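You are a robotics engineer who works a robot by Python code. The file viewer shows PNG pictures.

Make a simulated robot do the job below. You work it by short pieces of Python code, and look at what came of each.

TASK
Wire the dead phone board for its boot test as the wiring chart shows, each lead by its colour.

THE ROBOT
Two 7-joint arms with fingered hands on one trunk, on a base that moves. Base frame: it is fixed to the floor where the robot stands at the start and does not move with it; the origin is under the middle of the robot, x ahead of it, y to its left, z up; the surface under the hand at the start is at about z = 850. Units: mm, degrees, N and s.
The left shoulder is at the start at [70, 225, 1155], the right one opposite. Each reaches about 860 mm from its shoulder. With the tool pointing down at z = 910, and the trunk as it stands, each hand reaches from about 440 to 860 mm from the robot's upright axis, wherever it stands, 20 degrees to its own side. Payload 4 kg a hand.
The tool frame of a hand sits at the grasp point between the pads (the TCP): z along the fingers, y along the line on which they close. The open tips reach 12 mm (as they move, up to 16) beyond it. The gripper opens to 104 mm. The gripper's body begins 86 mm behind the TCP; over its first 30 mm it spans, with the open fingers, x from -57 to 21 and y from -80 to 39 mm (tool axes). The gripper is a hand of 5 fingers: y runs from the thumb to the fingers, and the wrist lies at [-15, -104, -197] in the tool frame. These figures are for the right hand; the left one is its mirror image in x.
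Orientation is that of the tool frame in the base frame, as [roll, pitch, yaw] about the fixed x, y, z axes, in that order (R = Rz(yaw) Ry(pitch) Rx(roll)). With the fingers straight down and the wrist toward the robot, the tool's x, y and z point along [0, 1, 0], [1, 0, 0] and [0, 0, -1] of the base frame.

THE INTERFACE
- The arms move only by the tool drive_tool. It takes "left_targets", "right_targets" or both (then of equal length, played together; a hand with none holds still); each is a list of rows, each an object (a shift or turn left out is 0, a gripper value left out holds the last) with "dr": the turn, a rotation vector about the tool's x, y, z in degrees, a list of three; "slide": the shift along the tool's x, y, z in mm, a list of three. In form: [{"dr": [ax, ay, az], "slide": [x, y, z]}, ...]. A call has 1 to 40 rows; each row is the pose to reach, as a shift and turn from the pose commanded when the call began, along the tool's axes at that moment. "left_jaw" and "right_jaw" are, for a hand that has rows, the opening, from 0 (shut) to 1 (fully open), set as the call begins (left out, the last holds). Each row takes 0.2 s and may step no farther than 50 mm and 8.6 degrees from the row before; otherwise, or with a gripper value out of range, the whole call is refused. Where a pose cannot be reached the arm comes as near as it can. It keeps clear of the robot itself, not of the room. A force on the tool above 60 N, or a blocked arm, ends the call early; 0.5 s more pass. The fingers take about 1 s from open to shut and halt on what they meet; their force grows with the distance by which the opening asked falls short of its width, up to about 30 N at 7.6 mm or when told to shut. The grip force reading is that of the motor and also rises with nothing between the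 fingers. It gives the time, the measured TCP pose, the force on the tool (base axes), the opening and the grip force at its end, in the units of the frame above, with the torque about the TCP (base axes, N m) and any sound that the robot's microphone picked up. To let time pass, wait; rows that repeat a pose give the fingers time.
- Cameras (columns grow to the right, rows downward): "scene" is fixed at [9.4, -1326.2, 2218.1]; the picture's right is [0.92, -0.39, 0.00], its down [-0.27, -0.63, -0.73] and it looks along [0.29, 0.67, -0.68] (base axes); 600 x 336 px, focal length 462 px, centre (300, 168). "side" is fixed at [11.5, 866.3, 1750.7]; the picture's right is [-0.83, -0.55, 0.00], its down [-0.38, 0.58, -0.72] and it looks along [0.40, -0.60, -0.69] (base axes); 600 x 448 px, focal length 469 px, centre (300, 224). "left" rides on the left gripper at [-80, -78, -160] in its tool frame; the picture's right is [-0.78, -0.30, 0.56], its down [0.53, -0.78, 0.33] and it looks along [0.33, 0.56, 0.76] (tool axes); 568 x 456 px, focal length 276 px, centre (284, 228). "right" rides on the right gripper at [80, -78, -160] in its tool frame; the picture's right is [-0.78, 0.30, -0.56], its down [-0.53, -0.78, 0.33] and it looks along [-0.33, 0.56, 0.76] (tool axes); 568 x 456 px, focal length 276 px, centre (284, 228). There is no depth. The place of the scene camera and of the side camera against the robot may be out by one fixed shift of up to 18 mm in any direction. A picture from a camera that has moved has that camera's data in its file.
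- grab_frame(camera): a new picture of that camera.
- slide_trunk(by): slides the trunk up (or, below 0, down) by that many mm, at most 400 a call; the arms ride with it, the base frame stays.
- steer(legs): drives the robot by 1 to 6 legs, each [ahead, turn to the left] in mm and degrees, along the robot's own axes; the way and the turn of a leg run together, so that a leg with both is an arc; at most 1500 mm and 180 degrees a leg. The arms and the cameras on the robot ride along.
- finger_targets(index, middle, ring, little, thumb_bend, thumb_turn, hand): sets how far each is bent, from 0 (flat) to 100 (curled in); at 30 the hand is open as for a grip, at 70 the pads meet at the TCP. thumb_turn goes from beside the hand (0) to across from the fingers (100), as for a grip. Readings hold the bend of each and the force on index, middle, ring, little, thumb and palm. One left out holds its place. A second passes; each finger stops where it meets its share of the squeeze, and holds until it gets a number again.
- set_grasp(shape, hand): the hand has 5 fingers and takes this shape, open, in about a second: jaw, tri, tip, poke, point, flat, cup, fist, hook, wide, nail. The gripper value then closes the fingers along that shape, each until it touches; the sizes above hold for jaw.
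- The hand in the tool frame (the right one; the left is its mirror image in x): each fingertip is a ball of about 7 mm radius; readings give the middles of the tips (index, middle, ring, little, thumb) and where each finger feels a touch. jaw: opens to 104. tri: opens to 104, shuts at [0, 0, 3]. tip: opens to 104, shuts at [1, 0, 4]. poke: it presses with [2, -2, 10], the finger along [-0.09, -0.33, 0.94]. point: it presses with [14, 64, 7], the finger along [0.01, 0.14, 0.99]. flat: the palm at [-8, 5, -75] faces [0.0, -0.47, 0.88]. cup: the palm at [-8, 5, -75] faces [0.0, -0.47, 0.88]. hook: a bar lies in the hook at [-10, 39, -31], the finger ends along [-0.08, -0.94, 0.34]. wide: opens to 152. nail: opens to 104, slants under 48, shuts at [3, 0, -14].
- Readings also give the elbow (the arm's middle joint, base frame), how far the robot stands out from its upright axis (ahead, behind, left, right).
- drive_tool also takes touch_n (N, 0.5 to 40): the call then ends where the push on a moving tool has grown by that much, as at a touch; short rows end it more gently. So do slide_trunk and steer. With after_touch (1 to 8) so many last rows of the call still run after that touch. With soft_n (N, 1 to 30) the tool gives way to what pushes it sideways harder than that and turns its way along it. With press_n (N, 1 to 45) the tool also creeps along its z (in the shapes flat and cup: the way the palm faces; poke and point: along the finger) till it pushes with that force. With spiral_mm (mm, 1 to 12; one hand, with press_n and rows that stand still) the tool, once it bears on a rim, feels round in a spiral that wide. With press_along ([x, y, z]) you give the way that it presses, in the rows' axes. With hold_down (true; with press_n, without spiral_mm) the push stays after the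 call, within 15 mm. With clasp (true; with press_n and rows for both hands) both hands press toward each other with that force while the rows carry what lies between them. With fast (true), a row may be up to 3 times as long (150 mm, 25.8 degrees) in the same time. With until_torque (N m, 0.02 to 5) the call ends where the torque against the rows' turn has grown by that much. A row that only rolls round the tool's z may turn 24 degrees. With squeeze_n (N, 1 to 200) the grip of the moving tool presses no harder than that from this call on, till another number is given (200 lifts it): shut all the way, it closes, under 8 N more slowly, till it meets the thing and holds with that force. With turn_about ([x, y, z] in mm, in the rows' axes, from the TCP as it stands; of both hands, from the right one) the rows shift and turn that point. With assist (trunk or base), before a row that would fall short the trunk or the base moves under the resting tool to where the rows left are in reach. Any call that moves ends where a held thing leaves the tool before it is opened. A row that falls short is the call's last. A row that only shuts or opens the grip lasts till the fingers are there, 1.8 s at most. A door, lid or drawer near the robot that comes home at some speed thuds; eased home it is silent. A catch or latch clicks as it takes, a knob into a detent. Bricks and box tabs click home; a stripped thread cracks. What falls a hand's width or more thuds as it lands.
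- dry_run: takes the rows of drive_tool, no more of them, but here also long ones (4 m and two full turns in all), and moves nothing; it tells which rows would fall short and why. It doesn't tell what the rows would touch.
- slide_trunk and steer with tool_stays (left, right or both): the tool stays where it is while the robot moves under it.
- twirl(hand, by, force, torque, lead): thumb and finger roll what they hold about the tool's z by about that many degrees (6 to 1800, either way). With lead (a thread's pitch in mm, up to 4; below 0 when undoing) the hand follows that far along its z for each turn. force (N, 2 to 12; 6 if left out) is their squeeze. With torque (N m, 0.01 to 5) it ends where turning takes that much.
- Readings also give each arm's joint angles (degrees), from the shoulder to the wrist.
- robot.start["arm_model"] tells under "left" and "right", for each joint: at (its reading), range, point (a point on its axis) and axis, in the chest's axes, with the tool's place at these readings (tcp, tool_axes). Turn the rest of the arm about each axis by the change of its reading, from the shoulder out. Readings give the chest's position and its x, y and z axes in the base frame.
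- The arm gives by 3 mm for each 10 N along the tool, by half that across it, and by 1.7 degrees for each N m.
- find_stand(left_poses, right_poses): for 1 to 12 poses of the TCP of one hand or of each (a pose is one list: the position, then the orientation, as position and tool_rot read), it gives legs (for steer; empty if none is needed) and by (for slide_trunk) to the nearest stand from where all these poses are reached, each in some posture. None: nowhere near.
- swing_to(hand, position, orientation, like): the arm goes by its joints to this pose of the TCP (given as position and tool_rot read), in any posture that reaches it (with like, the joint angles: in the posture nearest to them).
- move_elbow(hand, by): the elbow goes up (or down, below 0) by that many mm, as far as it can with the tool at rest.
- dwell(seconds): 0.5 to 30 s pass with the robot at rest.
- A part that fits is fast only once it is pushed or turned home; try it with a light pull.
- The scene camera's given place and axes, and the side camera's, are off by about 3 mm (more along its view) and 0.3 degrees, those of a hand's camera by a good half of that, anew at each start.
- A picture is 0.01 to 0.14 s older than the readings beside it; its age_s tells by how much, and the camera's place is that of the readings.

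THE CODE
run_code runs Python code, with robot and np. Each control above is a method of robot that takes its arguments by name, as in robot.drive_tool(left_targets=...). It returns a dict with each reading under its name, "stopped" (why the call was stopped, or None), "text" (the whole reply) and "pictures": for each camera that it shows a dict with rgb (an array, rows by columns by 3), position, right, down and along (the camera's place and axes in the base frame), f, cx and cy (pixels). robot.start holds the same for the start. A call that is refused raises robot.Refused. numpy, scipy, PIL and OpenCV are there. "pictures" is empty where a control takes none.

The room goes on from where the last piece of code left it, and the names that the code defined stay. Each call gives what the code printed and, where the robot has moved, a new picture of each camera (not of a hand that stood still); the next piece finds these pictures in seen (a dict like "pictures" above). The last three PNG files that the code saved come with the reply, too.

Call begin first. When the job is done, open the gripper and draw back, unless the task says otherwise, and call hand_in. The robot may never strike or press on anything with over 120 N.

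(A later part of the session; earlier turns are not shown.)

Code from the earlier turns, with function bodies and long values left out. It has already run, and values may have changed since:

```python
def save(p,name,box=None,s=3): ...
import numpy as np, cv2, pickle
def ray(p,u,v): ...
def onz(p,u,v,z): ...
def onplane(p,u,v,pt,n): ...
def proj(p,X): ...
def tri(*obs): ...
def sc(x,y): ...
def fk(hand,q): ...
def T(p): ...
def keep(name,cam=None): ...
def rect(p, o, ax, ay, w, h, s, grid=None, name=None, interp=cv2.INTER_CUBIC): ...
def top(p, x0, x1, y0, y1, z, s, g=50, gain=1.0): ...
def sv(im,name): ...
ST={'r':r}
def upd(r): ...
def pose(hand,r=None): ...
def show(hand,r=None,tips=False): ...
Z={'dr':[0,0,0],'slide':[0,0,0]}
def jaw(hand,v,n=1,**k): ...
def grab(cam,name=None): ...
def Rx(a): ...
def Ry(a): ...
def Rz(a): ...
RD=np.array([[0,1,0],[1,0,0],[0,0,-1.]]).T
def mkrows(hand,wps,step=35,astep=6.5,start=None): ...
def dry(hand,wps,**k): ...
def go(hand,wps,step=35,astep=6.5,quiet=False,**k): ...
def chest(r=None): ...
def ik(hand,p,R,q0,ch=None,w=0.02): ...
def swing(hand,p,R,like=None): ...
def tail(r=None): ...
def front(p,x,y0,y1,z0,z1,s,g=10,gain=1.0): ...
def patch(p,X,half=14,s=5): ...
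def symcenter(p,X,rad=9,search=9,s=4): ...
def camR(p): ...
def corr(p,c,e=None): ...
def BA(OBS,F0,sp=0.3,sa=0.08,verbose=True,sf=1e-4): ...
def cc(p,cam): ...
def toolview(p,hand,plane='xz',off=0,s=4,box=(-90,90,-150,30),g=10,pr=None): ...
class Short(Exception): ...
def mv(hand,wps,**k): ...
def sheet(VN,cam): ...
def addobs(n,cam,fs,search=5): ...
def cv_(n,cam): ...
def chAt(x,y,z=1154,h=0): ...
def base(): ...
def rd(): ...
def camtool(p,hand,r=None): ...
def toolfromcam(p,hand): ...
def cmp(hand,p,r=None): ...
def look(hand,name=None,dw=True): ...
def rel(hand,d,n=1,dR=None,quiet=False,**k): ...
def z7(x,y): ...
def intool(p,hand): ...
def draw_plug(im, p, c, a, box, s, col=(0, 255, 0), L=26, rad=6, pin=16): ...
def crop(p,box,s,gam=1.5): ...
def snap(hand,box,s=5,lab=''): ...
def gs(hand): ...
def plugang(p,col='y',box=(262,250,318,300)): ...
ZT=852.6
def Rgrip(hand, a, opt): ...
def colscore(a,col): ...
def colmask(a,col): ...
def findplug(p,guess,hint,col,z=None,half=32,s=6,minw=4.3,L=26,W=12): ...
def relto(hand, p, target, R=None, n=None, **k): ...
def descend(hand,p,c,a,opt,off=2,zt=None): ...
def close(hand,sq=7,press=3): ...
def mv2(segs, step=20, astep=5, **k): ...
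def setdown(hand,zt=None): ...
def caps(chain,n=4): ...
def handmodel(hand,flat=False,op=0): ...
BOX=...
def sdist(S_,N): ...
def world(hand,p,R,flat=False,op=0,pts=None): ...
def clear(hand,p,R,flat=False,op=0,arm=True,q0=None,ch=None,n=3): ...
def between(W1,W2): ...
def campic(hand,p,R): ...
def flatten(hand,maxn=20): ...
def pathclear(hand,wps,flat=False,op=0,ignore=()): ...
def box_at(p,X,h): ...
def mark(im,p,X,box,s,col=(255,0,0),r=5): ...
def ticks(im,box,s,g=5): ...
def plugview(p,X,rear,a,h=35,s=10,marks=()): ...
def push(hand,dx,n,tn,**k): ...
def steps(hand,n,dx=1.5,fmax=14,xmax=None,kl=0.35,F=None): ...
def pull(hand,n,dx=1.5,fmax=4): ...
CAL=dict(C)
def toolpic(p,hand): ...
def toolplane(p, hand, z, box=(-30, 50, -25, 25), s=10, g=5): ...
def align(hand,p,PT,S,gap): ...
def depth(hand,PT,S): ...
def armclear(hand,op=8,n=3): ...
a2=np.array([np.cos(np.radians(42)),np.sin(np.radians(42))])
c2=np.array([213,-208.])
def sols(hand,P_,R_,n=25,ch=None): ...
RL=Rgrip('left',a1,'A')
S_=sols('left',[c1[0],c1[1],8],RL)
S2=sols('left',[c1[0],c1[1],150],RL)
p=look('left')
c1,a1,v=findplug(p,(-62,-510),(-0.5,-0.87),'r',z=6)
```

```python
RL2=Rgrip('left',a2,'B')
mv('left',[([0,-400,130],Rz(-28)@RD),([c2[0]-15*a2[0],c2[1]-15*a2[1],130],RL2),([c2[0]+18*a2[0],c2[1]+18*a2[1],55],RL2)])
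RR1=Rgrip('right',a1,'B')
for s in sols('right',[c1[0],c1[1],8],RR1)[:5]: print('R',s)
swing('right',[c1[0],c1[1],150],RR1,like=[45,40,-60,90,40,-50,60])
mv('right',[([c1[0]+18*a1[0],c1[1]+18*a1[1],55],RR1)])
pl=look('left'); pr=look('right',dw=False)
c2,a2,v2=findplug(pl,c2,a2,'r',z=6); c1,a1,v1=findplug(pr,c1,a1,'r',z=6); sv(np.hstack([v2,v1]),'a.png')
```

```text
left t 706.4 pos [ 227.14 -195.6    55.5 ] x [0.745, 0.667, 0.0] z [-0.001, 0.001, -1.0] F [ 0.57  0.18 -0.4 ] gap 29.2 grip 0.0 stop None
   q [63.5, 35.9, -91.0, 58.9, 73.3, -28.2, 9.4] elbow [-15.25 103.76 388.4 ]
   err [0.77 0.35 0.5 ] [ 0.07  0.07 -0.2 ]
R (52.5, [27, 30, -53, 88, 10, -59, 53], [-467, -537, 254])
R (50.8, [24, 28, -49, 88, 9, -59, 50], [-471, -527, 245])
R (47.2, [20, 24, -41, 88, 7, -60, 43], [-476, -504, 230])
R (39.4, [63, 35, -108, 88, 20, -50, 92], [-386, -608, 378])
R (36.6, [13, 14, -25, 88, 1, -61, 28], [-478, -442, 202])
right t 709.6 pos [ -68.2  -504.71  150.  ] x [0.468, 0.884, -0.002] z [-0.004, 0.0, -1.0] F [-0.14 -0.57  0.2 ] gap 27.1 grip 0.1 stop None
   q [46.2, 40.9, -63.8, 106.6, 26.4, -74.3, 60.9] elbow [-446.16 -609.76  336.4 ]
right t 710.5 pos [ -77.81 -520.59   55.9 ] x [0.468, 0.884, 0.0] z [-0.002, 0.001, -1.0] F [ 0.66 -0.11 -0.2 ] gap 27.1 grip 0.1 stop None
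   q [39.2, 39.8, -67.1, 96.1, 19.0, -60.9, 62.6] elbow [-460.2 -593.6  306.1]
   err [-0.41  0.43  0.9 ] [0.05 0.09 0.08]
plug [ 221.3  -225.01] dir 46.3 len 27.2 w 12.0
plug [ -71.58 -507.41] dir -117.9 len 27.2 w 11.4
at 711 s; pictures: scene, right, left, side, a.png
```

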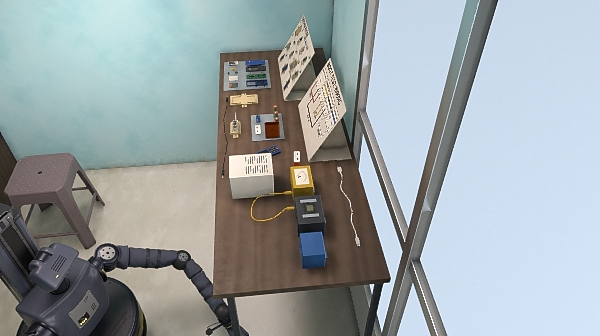

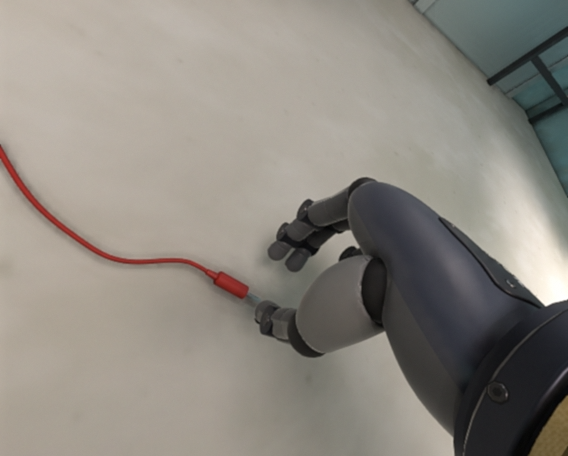

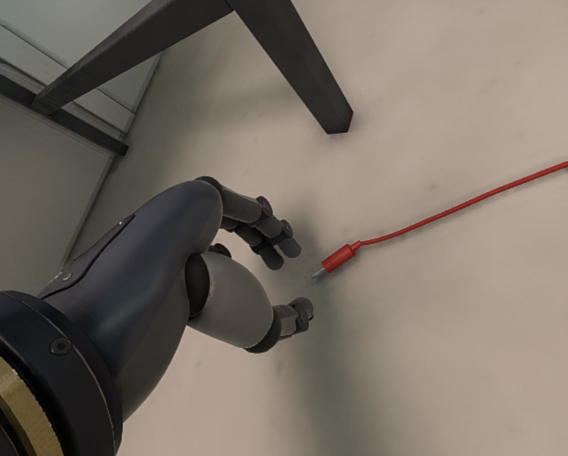

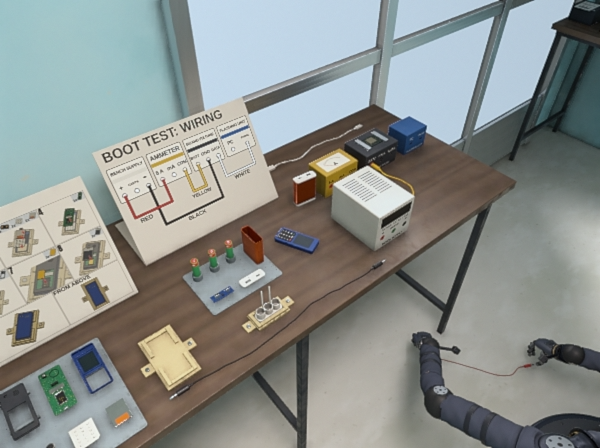

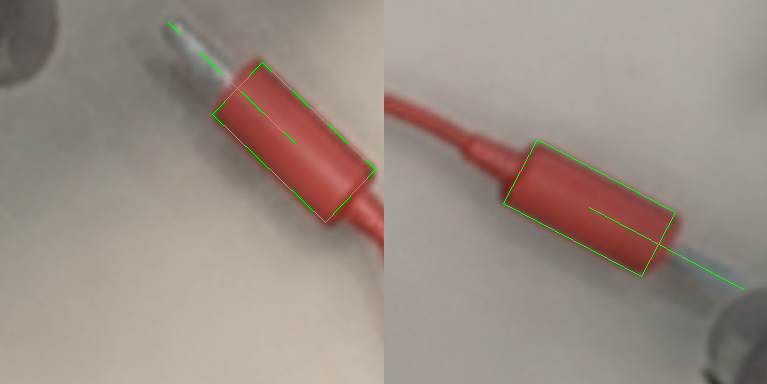

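```python
ps=grab('side'); pc=grab('scene')
print(CAL.keys() if isinstance(CAL,dict) else CAL)
try:
    ps2=cc(ps,'side'); pc2=cc(pc,'scene')
except Exception as e: print(e); ps2=ps; pc2=pc
sv(top(ps2,180,840,-430,830,ZT+3,1.1,50,1.2),'a.png'); sv(top(pc2,180,840,-430,830,ZT+3,1.1,50,1.2),'b.png')
print(BOX)
```

```text
dict_keys(['right', 'left'])
'side'
{'table': ([207, -400, 822], [815, 1250, 852.6]), 'supply': ([272, 34, 850], [443, 164, 979]), 'ammeter': ([517, -5, 850], [597, 121, 934]), 'fixture': ([517, -185, 850], [617, -44, 929]), 'clamps': ([535, -160, 925], [600, -70, 939]), 'flash': ([517, -323, 850], [598, -222, 929]), 'bank': ([530, 138, 850], [560, 205, 946]), 'wall': ([843, -3000, 0], [900, 3000, 3000]), 'floor': ([-2000, -3000, -100], [2000, 3000, 0]), 'case': ([430, 395, 850], [500, 430, 935]), 'cells': ([480, 440, 850], [510, 575, 925]), 'jig': ([275, 420, 850], [315, 565, 935]), 'legR': ([233, -385, 0], [270, -348, 825]), 'legL': ([235, 392, 0], [280, 438, 825]), 'legRb': ([768, -385, 0], [805, -348, 825]), 'legLb': ([745, 392, 0], [795, 438, 825]), 'brR': ([235, -385, 110], [795, -348, 190]), 'brL': ([235, 399, 100], [795, 431, 260]), 'chart0': ([608, 222, 850], [805, 645, 892]), 'chart1': ([632, 222, 850], [805, 645, 934]), 'chart2': ([656, 222, 850], [805, 645, 976]), 'chart3': ([680, 222, 850], [805, 645, 1018]), 'chart4': ([704, 222, 850], [805, 645, 1060]), 'chart5': ([728, 222, 850], [805, 645, 1102]), 'chart6': ([752, 222, 850], [805, 645, 1144]), 'apron': ([235, -385, 783], [275, 1250, 825]), 'apronR': ([235, -385, 783], [805, -345, 825]), 'apronB': ([765, -385, 783], [805, 1250, 825])}
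at 711 s; pictures: a.png, b.png
```

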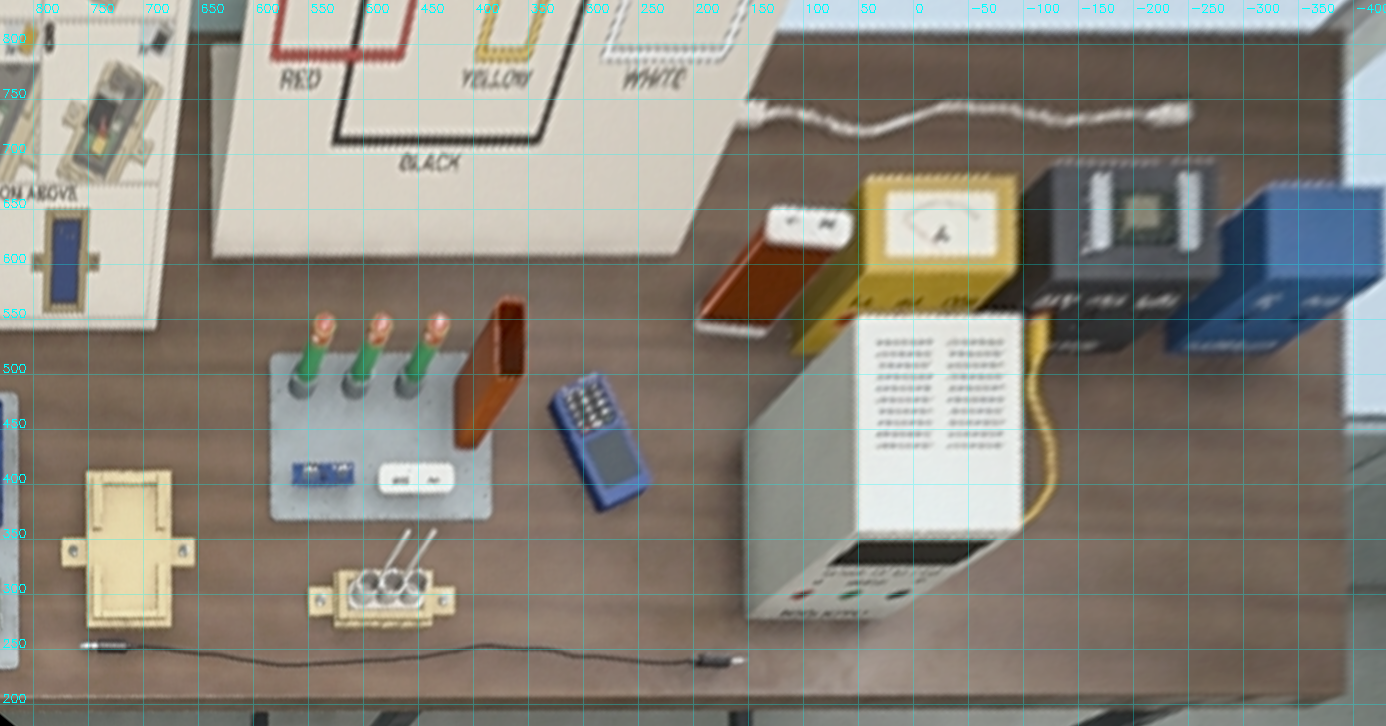

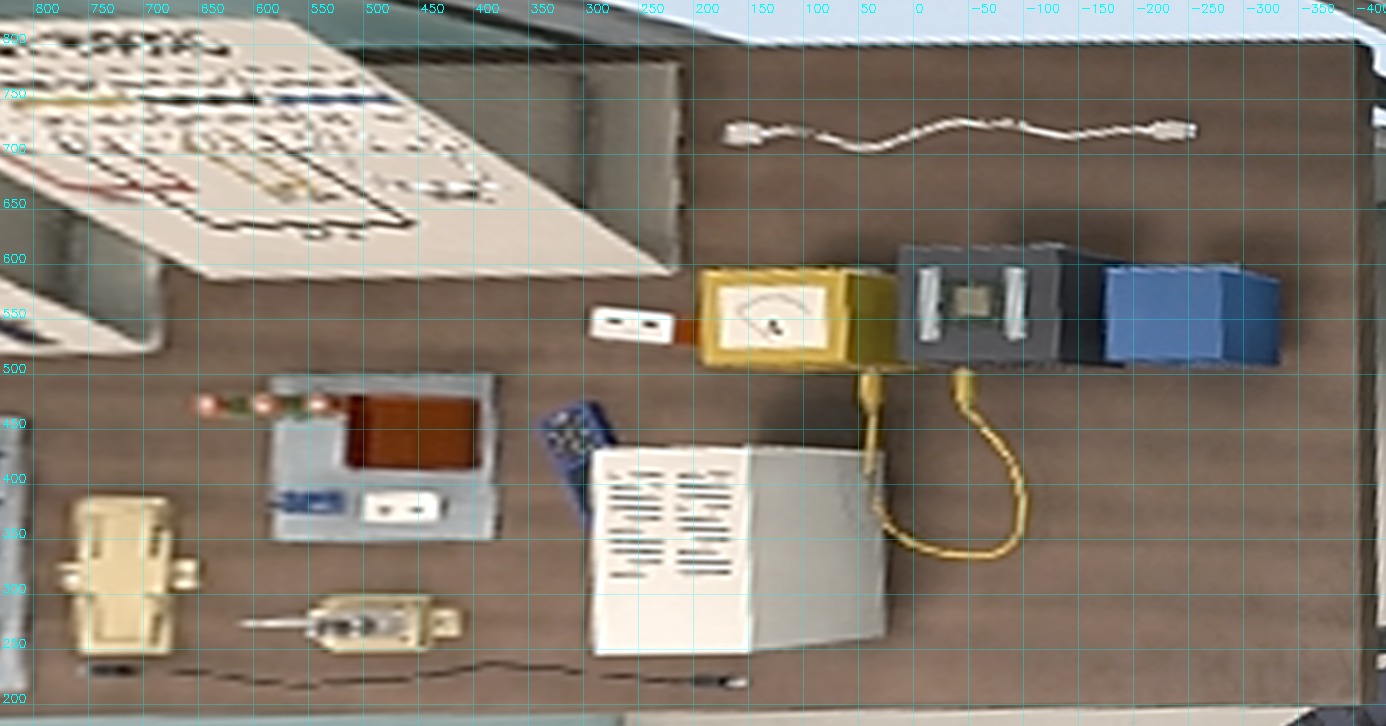

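```python
def CH(x,y,z):
    b=base(); v=Rz(b[2])@np.array([x,y,0.]); return np.array([b[0]+v[0],b[1]+v[1],z])
def CR(R): return Rz(base()[2])@R
for h,y in (('left',140),('right',-160)):
    q=np.array(ST['r'][h+'_joint angles'])
    for (x,z,t) in [(560,30,0),(570,100,15),(580,170,35),(590,250,55),(590,320,75),(590,350,90)]:
        q,e,pts=ik(h,CH(x,y,z),CR(Ry(-t)@RD),q); print(h,x,z,t,np.round(q),round(e,1),np.round(pts[3]),np.round(pts[5]))
print(np.round(Ry(-90)@RD,2))
```

```text
left 560 30 0 [ 47.  35. -81.  90.  18. -58.  73.] 0.0 [-53. 115. 321.] [  -9. -178.  227.]
left 570 100 15 [ 45.  39. -78. 103.   1. -63.  81.] 0.0 [-56. 143. 326.] [ -43. -161.  263.]
left 580 170 35 [ 42.  42. -77. 111. -23. -66.  90.] 0.0 [-66. 162. 322.] [ -75. -144.  272.]
left 590 250 55 [ 41.  43. -77. 114. -45. -69.  97.] 0.0 [-68. 169. 323.] [ -87. -138.  278.]
left 590 320 75 [ 42.  43. -79. 112. -66. -74. 105.] 0.0 [-66. 166. 324.] [ -83. -140.  270.]
left 590 350 90 [ 43.  40. -81. 105. -82. -79. 114.] 0.0 [-63. 152. 321.] [ -65. -149.  246.]
right 560 30 0 [ 39.  35. -68.  90.  17. -59.  63.] 0.0 [-444. -577.  297.] [-160. -471.  227.]
right 570 100 15 [ 36.  40. -65. 103.   0. -61.  71.] 0.0 [-472. -588.  300.] [-194. -454.  263.]
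right 580 170 35 [ 31.  42. -63. 111. -24. -60.  81.] 0.0 [-498. -587.  294.] [-226. -437.  272.]
right 590 250 55 [ 29.  43. -62. 114. -47. -60.  91.] 0.0 [-507. -586.  293.] [-238. -432.  277.]
right 590 320 75 [ 30.  43. -63. 112. -71. -63. 104.] 0.0 [-503. -587.  294.] [-234. -433.  270.]
right 590 350 90 [ 32.  41. -66. 105. -88. -69. 116.] 0.0 [-489. -584.  292.] [-216. -443.  245.]
[[ 0.  0.  1.]
 [ 1.  0.  0.]
 [ 0.  1. -0.]]
at 711 s; pictures: none, as the robot has not moved
```

```python
def close2(sq=7,press=3):
    r=upd(robot.drive_tool(left_targets=[Z]*8,right_targets=[Z]*8,left_jaw=0,right_jaw=0,squeeze_n=sq,press_n=press)); gs('left'); gs('right'); return r
def rel2(dl,dr_,n,**k):
    rows={}
    for h,d in (('left',dl),('right',dr_)):
        s=pose(h)[1].T@np.array(d,float); rows[h+'_targets']=[{'slide':(s*(i+1)/n).tolist()} for i in range(n)]
    return upd(robot.drive_tool(**rows,**k))
descend('left',pl,c2,a2,'B',off=2.5,zt=0); descend('right',pr,c1,a1,'B',off=2.5,zt=0)
close2(); rel2([0,0,16],[0,0,16],2); gs('left'); gs('right')
pl=look('left',dw=False); pr=look('right',dw=False)
sv(np.vstack([toolplane(pl,'left',5.5,box=(-45,45,-25,25),s=8),toolplane(pr,'right',5.5,box=(-45,45,-25,25),s=8)]),'a.png')
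```

```text
target [ 219.58 -226.82] at [ 220.52 -228.14   12.9 ]
t 714.2 gap 29.2 grip 0.1 ff [0.0, 0.1, 0.0, 0.0, 0.2, 0.1] tips [-8.7, 21.4, 4.7] [9.1, 21.1, 3.9] [0.0, -22.1, 3.5] touch [None, None, None, None, [-3.3, -25.2, 12.6]] stopped in row 5 (left hand): the force on the tool changed by as much as was asked; the commanded pose now lies on the row's line, as far along as the tool got
target [ -70.41 -505.2 ] at [ -70.17 -505.43   14.  ]
t 717.4 gap 28.5 grip 0.1 ff [0.0, 0.1, 0.0, 0.0, 0.2, 0.0] tips [9.0, 19.8, 4.2] [-8.6, 20.7, 4.1] [0.5, -22.1, 3.3] touch None stopped in row 6 (right hand): the force on the tool changed by as much as was asked; the commanded pose now lies on the row's line, as far along as the tool got
t 720.5 gap 6.3 grip 6.9 ff [2.7, 4.3, 0.0, 0.0, 8.0, 0.0] tips [-9.4, 9.2, 3.8] [8.2, 7.4, 4.8] [-0.3, -14.1, 2.7] touch [[-9.7, 4.1, 5.1], [8.0, 2.2, 4.2], None, None, [0.1, -8.9, 5.8]] None
t 720.5 gap 7.1 grip 7.0 ff [3.1, 2.8, 0.0, 0.1, 9.0, 0.1] tips [9.4, 9.8, 3.9] [-9.3, 10.1, 3.0] [0.0, -12.7, 2.8] touch [[9.2, 3.7, 4.9], [-9.3, 4.3, 3.8], None, None, [0.2, -9.3, 7.1]] None
t 721.4 gap 6.4 grip 7.1 ff [2.6, 4.0, 0.1, 0.1, 6.6, 0.0] tips [-9.4, 9.2, 3.8] [8.2, 7.4, 4.8] [-0.3, -14.1, 2.7] touch [[-8.9, 3.7, 4.8], [7.8, 2.0, 5.2], None, None, [0.6, -8.8, 4.4]] None
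t 721.4 gap 7.0 grip 7.2 ff [3.4, 3.1, 0.0, 0.0, 6.5, 0.0] tips [9.1, 10.4, 4.5] [-8.9, 10.2, 4.6] [-0.1, -12.3, 2.9] touch [[8.8, 5.4, 5.0], [-9.1, 4.5, 3.6], None, None, [-0.1, -6.7, 4.1]] None
at 721 s; pictures: scene, right, left, side, a.png
```

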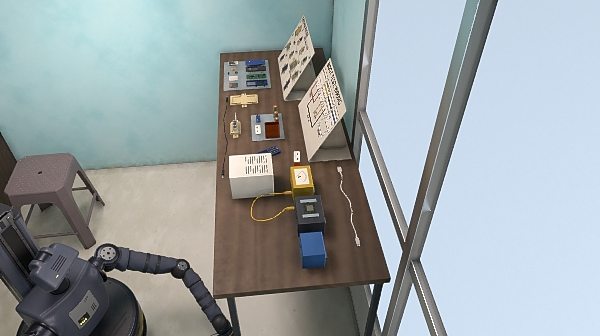

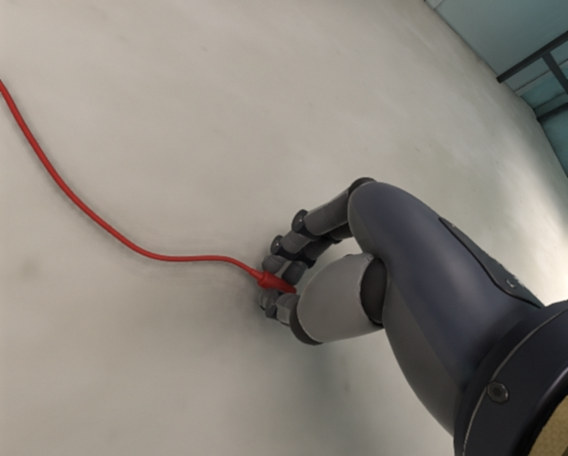

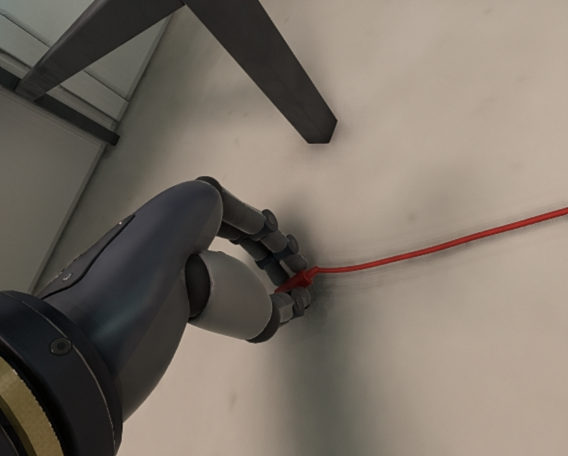

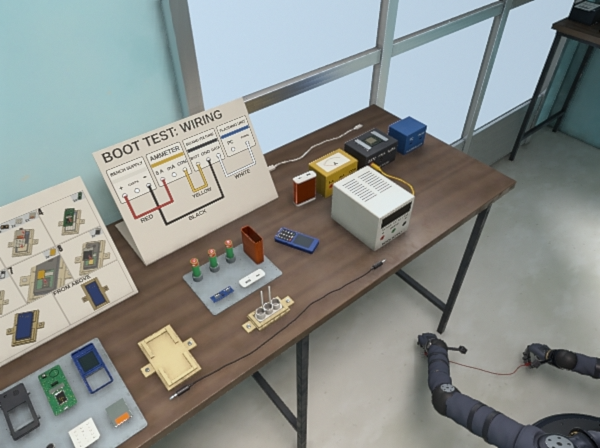

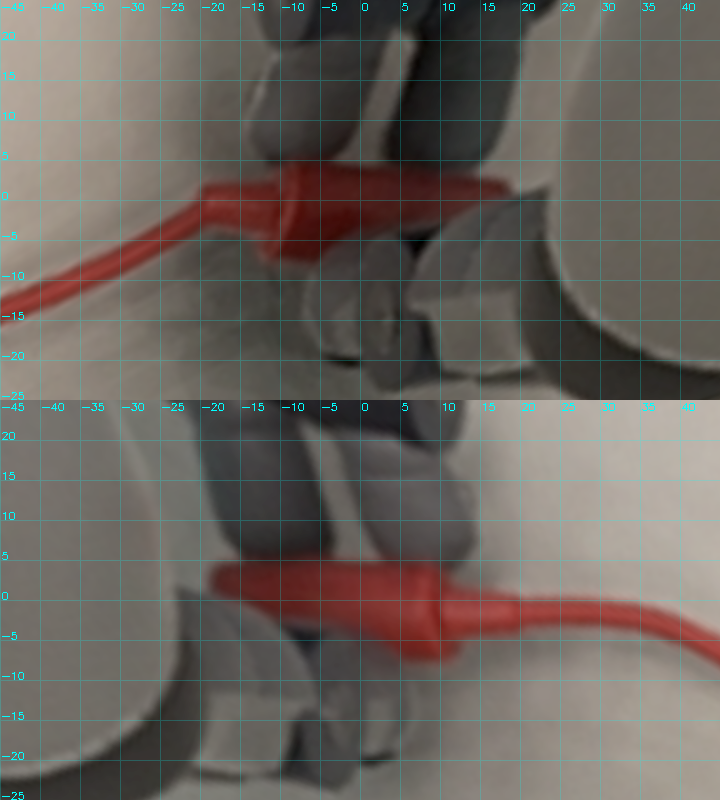

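```python
def jaw2(v,n=1,**k): return upd(robot.drive_tool(left_targets=[Z]*n,right_targets=[Z]*n,left_jaw=v,right_jaw=v,**k))
rel2([0,0,-14],[0,0,-14],4); print(pose('left')[0],pose('right')[0])
jaw2(0.27); rel2([0,0,40],[0,0,40],3)
rel2(np.r_[18*a2,0],np.r_[18*a1,0],2)
pl=look('left'); pr=look('right',dw=False)
c2,a2,v2=findplug(pl,c2,a2,'r',z=6); c1,a1,v1=findplug(pr,c1,a1,'r',z=6); sv(np.hstack([v2,v1]),'b.png')
descend('left',pl,c2,a2,'B',off=-1,zt=0); descend('right',pr,c1,a1,'B',off=-1,zt=0)
close2(); rel2([0,0,16],[0,0,16],2); gs('left'); gs('right')
pl=look('left',dw=False); pr=look('right',dw=False)
def tp2(name='a.png',z=5.5):
    pl=look('left',dw=False); pr=look('right',dw=False)
    im=np.hstack([toolplane(pl,'left',z,box=(-45,35,-25,25),s=8),toolplane(pr,'right',z,box=(-35,45,-25,25),s=8)])
    if name: sv(im,name)
    return im
im0=tp2()
```

```text
[ 219.  -228.3   13.1] [ -71.15 -506.68   12.5 ]
plug [ 220.01 -225.46] dir 50.4 len 27.5 w 11.6
plug [ -73.14 -508.99] dir -116.8 len 27.5 w 11.3
target [ 220.65 -224.69] at [ 220.02 -223.17   12.  ]
t 729.7 gap 27.7 grip 0.2 ff [0.0, 0.2, 0.1, 0.0, 0.4, 0.0] tips [-8.2, 21.1, 4.5] [9.7, 20.6, 3.7] [0.3, -21.7, 2.7] touch [None, None, None, None, [-2.8, -25.7, 12.0]] stopped in row 6 (left hand): the force on the tool changed by as much as was asked; the commanded pose now lies on the row's line, as far along as the tool got
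target [ -73.59 -509.88] at [ -74.14 -509.18   13.  ]
t 733.1 gap 28.0 grip 0.1 ff [0.1, 0.0, 0.0, 0.0, 0.7, 0.1] tips [9.2, 21.1, 4.5] [-8.5, 21.0, 3.8] [0.3, -21.6, 2.2] touch [None, None, None, None, [4.3, -26.1, 12.1]] stopped in row 6 (right hand): the force on the tool changed by as much as was asked; the commanded pose now lies on the row's line, as far along as the tool got
t 736.0 gap 3.2 grip 6.6 ff [3.4, 3.4, 0.0, 0.0, 9.8, 0.1] tips [-8.3, 8.5, 4.3] [8.3, 8.9, 3.9] [0.6, -13.2, 3.8] touch [[-7.8, 3.9, 6.2], [8.7, 3.7, 5.4], None, None, [0.0, -9.3, 6.2]] None
t 736.0 gap 10.3 grip 7.0 ff [3.6, 2.0, 0.0, 0.1, 6.3, 0.1] tips [7.5, 9.5, 4.4] [-9.3, 11.0, 2.8] [0.4, -11.5, 2.2] touch [[6.6, 6.8, 6.9], [-9.4, 4.6, 4.5], None, None, [-0.3, -7.9, 5.2]] None
t 736.9 gap 2.9 grip 7.0 ff [3.6, 3.3, 0.0, 0.1, 7.4, 0.0] tips [-7.9, 8.8, 5.2] [8.3, 8.9, 3.9] [0.6, -13.2, 3.8] touch [[-8.4, 4.3, 5.8], [7.6, 3.8, 5.9], None, None, [0.7, -8.3, 4.7]] None
t 736.9 gap 10.0 grip 7.1 ff [2.6, 2.1, 0.0, 0.1, 4.6, 0.1] tips [7.5, 9.5, 4.4] [-9.3, 11.0, 2.8] [0.4, -11.5, 2.2] touch [[8.4, 5.4, 5.0], [-8.8, 5.1, 4.6], None, None, [0.9, -5.9, 4.3]] None
at 737 s; pictures: scene, right, left, side, b.png, a.png
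```

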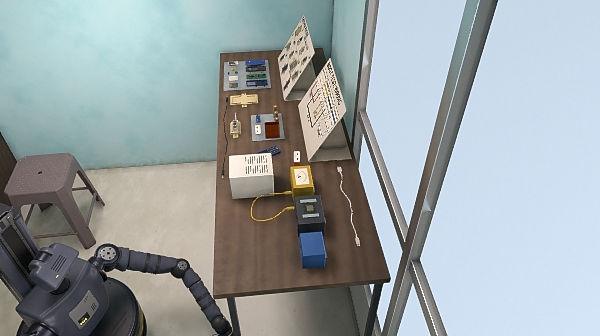

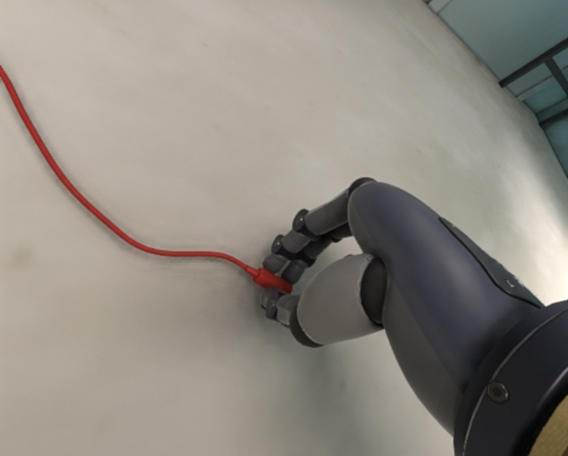

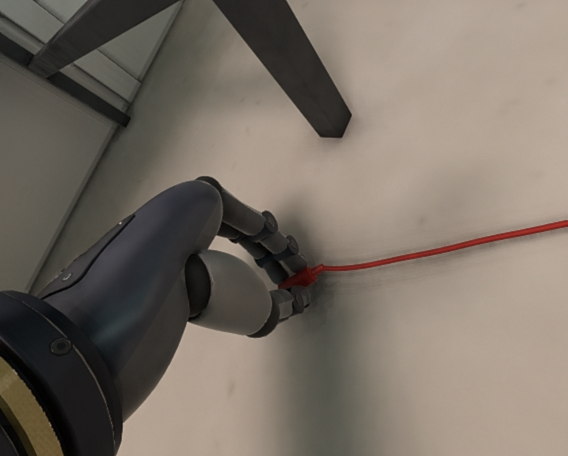

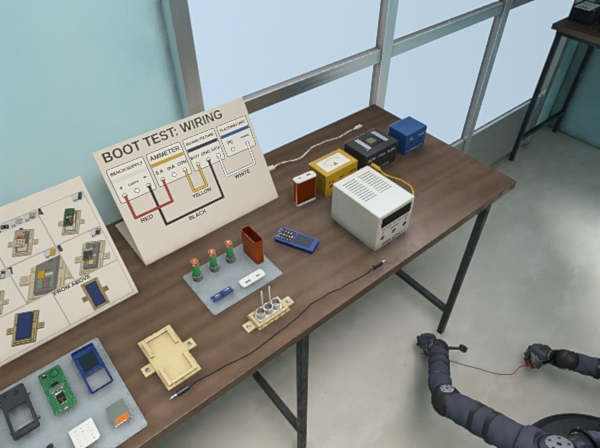

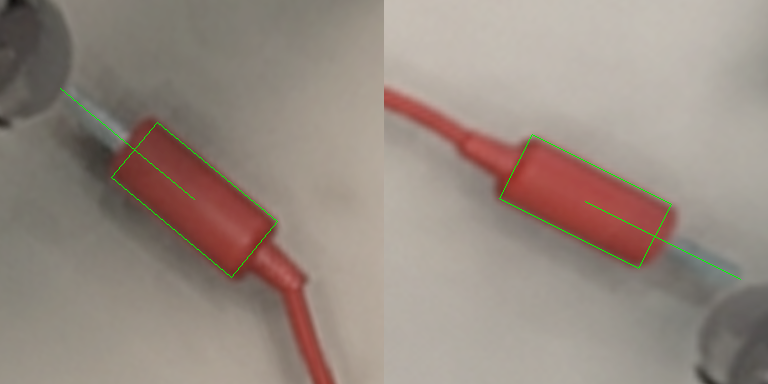

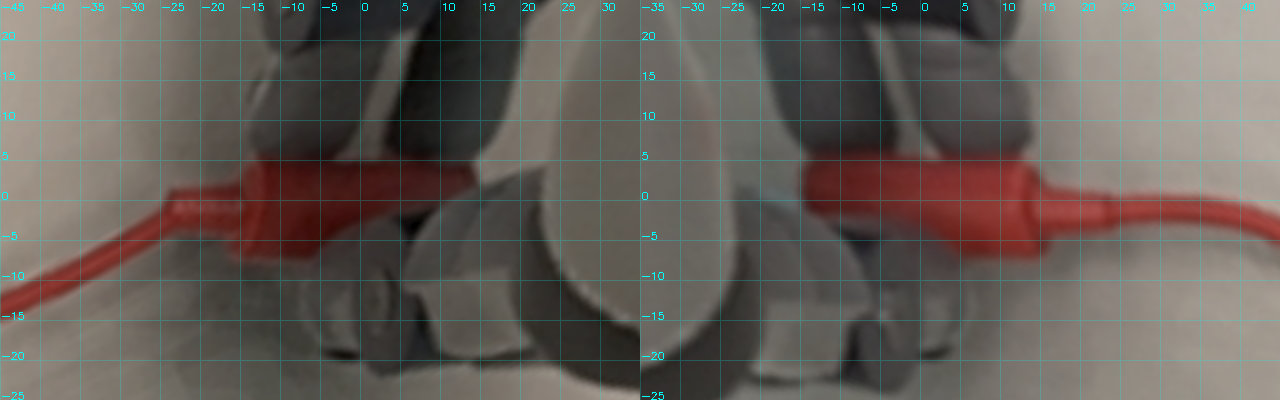

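```python
def seg(x,z,t,yl=140,yr=-160): return ((CH(x,yl,z),CR(Ry(-t)@RD)),(CH(x,yr,z),CR(Ry(-t)@RD)))
mv2([seg(560,40,0),seg(575,130,30),seg(585,230,60),seg(590,300,75)],step=30,astep=7)
gs('left'); gs('right')
im1=tp2(None); sv(np.vstack([im0,im1]),'a.png')
```

```text
left t 741.1 pos [ 102.07 -252.05  300.3 ] x [0.462, 0.887, 0.0] z [0.857, -0.446, -0.259] F [ 0.06 -0.19  0.1 ] gap 3.7 grip 6.8 stop None
   q [44.5, 42.2, -84.5, 109.1, -67.0, -76.6, 109.4] elbow [-63.49 160.48 329.5 ]
right t 741.1 pos [ -33.04 -519.74  300.5 ] x [0.454, 0.891, 0.0] z [0.861, -0.439, -0.259] F [ 0.3  -0.64 -0.1 ] gap 7.8 grip 6.8 stop None
   q [24.8, 40.1, -58.7, 109.4, -75.7, -59.4, 106.5] elbow [-510.9  -570.02  277.7 ]
t 741.1 gap 3.7 grip 6.8 ff [3.5, 3.1, 0.1, 0.1, 7.3, 0.1] tips [-8.6, 7.4, 3.9] [9.4, 8.7, 4.3] [0.6, -13.2, 3.8] touch [[-8.7, 3.2, 6.4], [9.3, 4.1, 6.4], None, None, [0.8, -8.4, 5.2]] None
t 741.1 gap 7.8 grip 6.8 ff [2.6, 2.6, 0.0, 0.1, 5.1, 0.0] tips [8.7, 9.4, 3.7] [-8.7, 10.4, 4.4] [0.4, -11.5, 2.2] touch [[9.2, 3.6, 5.8], [-9.0, 3.4, 4.8], None, None, [-0.6, -7.6, 4.7]] None
at 741 s; pictures: scene, right, left, side, a.png
```

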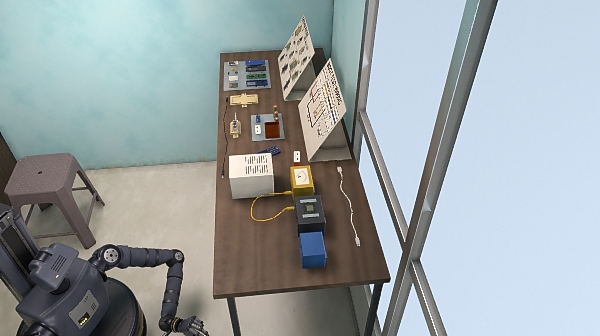

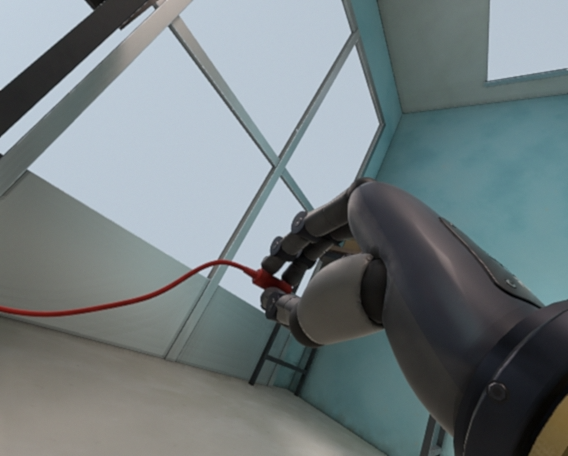

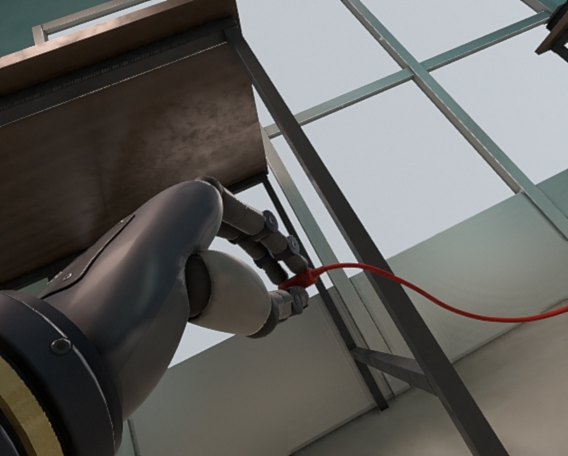

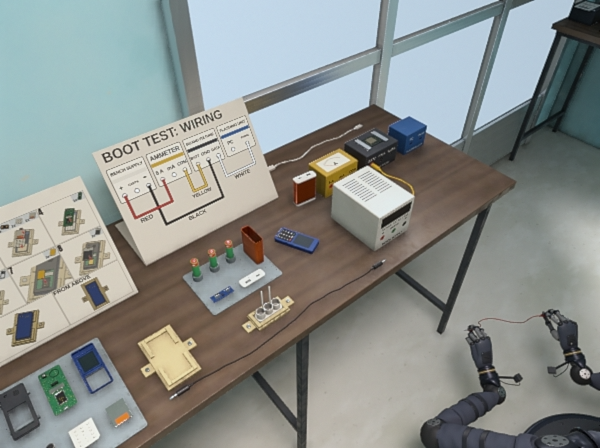

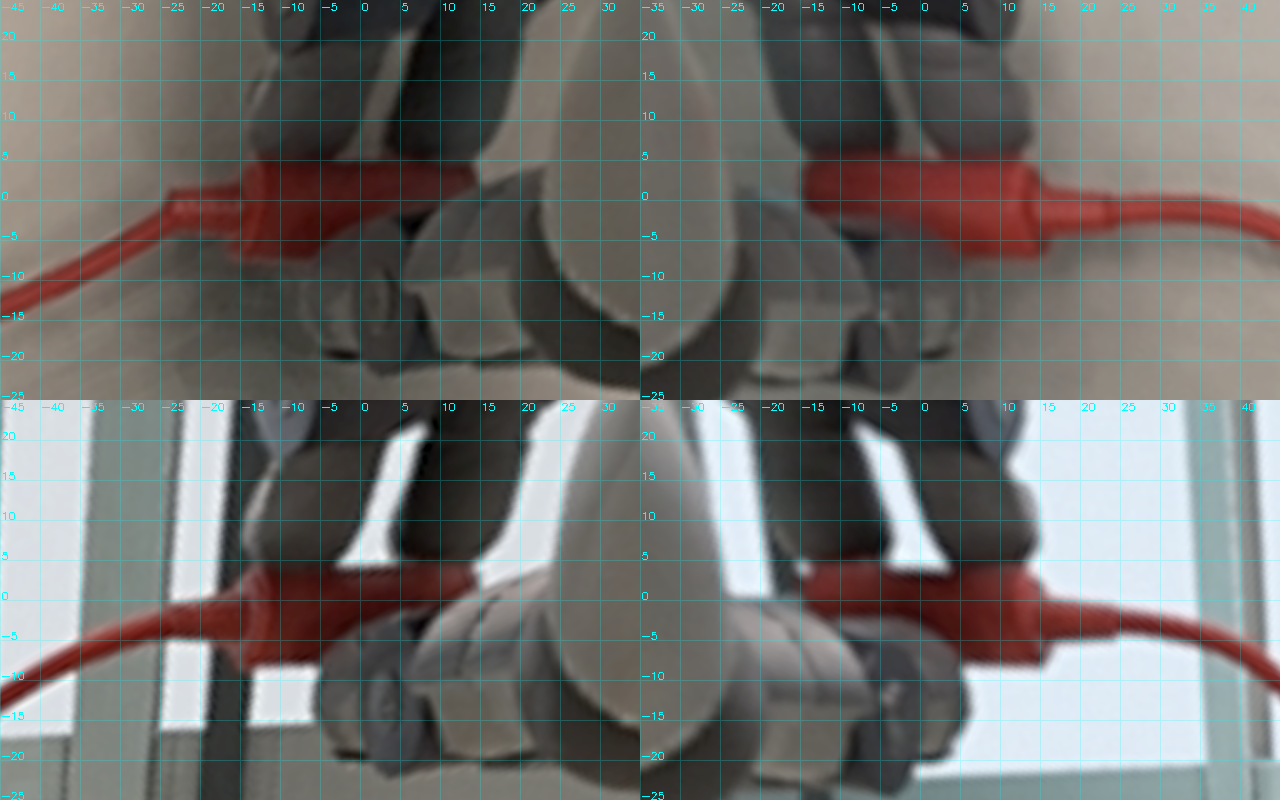

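```python
r=upd(robot.slide_trunk(by=400)); print(r['stopped']); gs('left'); gs('right')
r=upd(robot.slide_trunk(by=340)); print(r['stopped']); gs('left'); gs('right')
show('left'); show('right'); print(chest()[0],base())
im2=tp2(None); sv(np.vstack([im1,im2]),'a.png')
```

```text
None
t 747.0 gap 4.5 grip 7.4 ff [3.3, 3.2, 0.1, 0.1, 6.7, 0.1] tips [-8.6, 7.4, 3.9] [9.4, 8.7, 4.3] [0.2, -12.3, 3.6] touch [[-8.7, 4.3, 6.3], [9.2, 3.7, 6.4], None, None, [0.2, -7.7, 5.3]] None
t 747.0 gap 8.8 grip 7.0 ff [2.8, 2.6, 0.0, 0.1, 5.8, 0.1] tips [8.7, 9.4, 3.7] [-9.4, 9.9, 3.1] [0.3, -11.5, 3.0] touch [[8.3, 4.0, 4.5], [-9.1, 5.3, 4.9], None, None, [0.7, -7.4, 4.1]] None
None
t 751.6 gap 3.0 grip 6.8 ff [3.2, 3.4, 0.1, 0.0, 7.3, 0.1] tips [-8.6, 7.4, 3.9] [9.0, 7.6, 4.3] [0.6, -12.7, 3.8] touch [[-9.2, 3.0, 5.5], [9.6, 4.0, 5.5], None, None, [0.0, -8.1, 4.9]] None
t 751.6 gap 8.2 grip 7.2 ff [2.8, 2.8, 0.0, 0.1, 5.4, 0.0] tips [9.1, 10.0, 4.1] [-8.7, 9.7, 4.5] [-0.5, -10.5, 2.3] touch [[9.4, 5.4, 5.0], [-10.0, 4.8, 5.3], None, None, [-0.3, -6.0, 4.9]] None
left t 751.6 pos [ 103.17 -252.23 1038.5 ] x [0.462, 0.887, 0.0] z [0.857, -0.446, -0.259] F [0.23 0.28 0.6 ] gap 3.0 grip 6.8 stop None
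   q [45.1, 42.3, -85.1, 109.2, -66.7, -77.0, 109.6] elbow [ -61.48  159.74 1069.2 ]
right t 751.6 pos [ -32.44 -518.29 1038.5 ] x [0.454, 0.891, -0.0] z [0.86, -0.438, -0.261] F [-0.66  0.11 -0.9 ] gap 8.2 grip 7.2 stop None
   q [24.7, 40.0, -58.5, 109.5, -75.5, -59.2, 106.2] elbow [-512.02 -571.83 1010.7 ]
[-482.95 -107.27 1249.9 ] [-485.48 -107.54  -27.2 ]
at 752 s; pictures: scene, right, left, side, a.png
```

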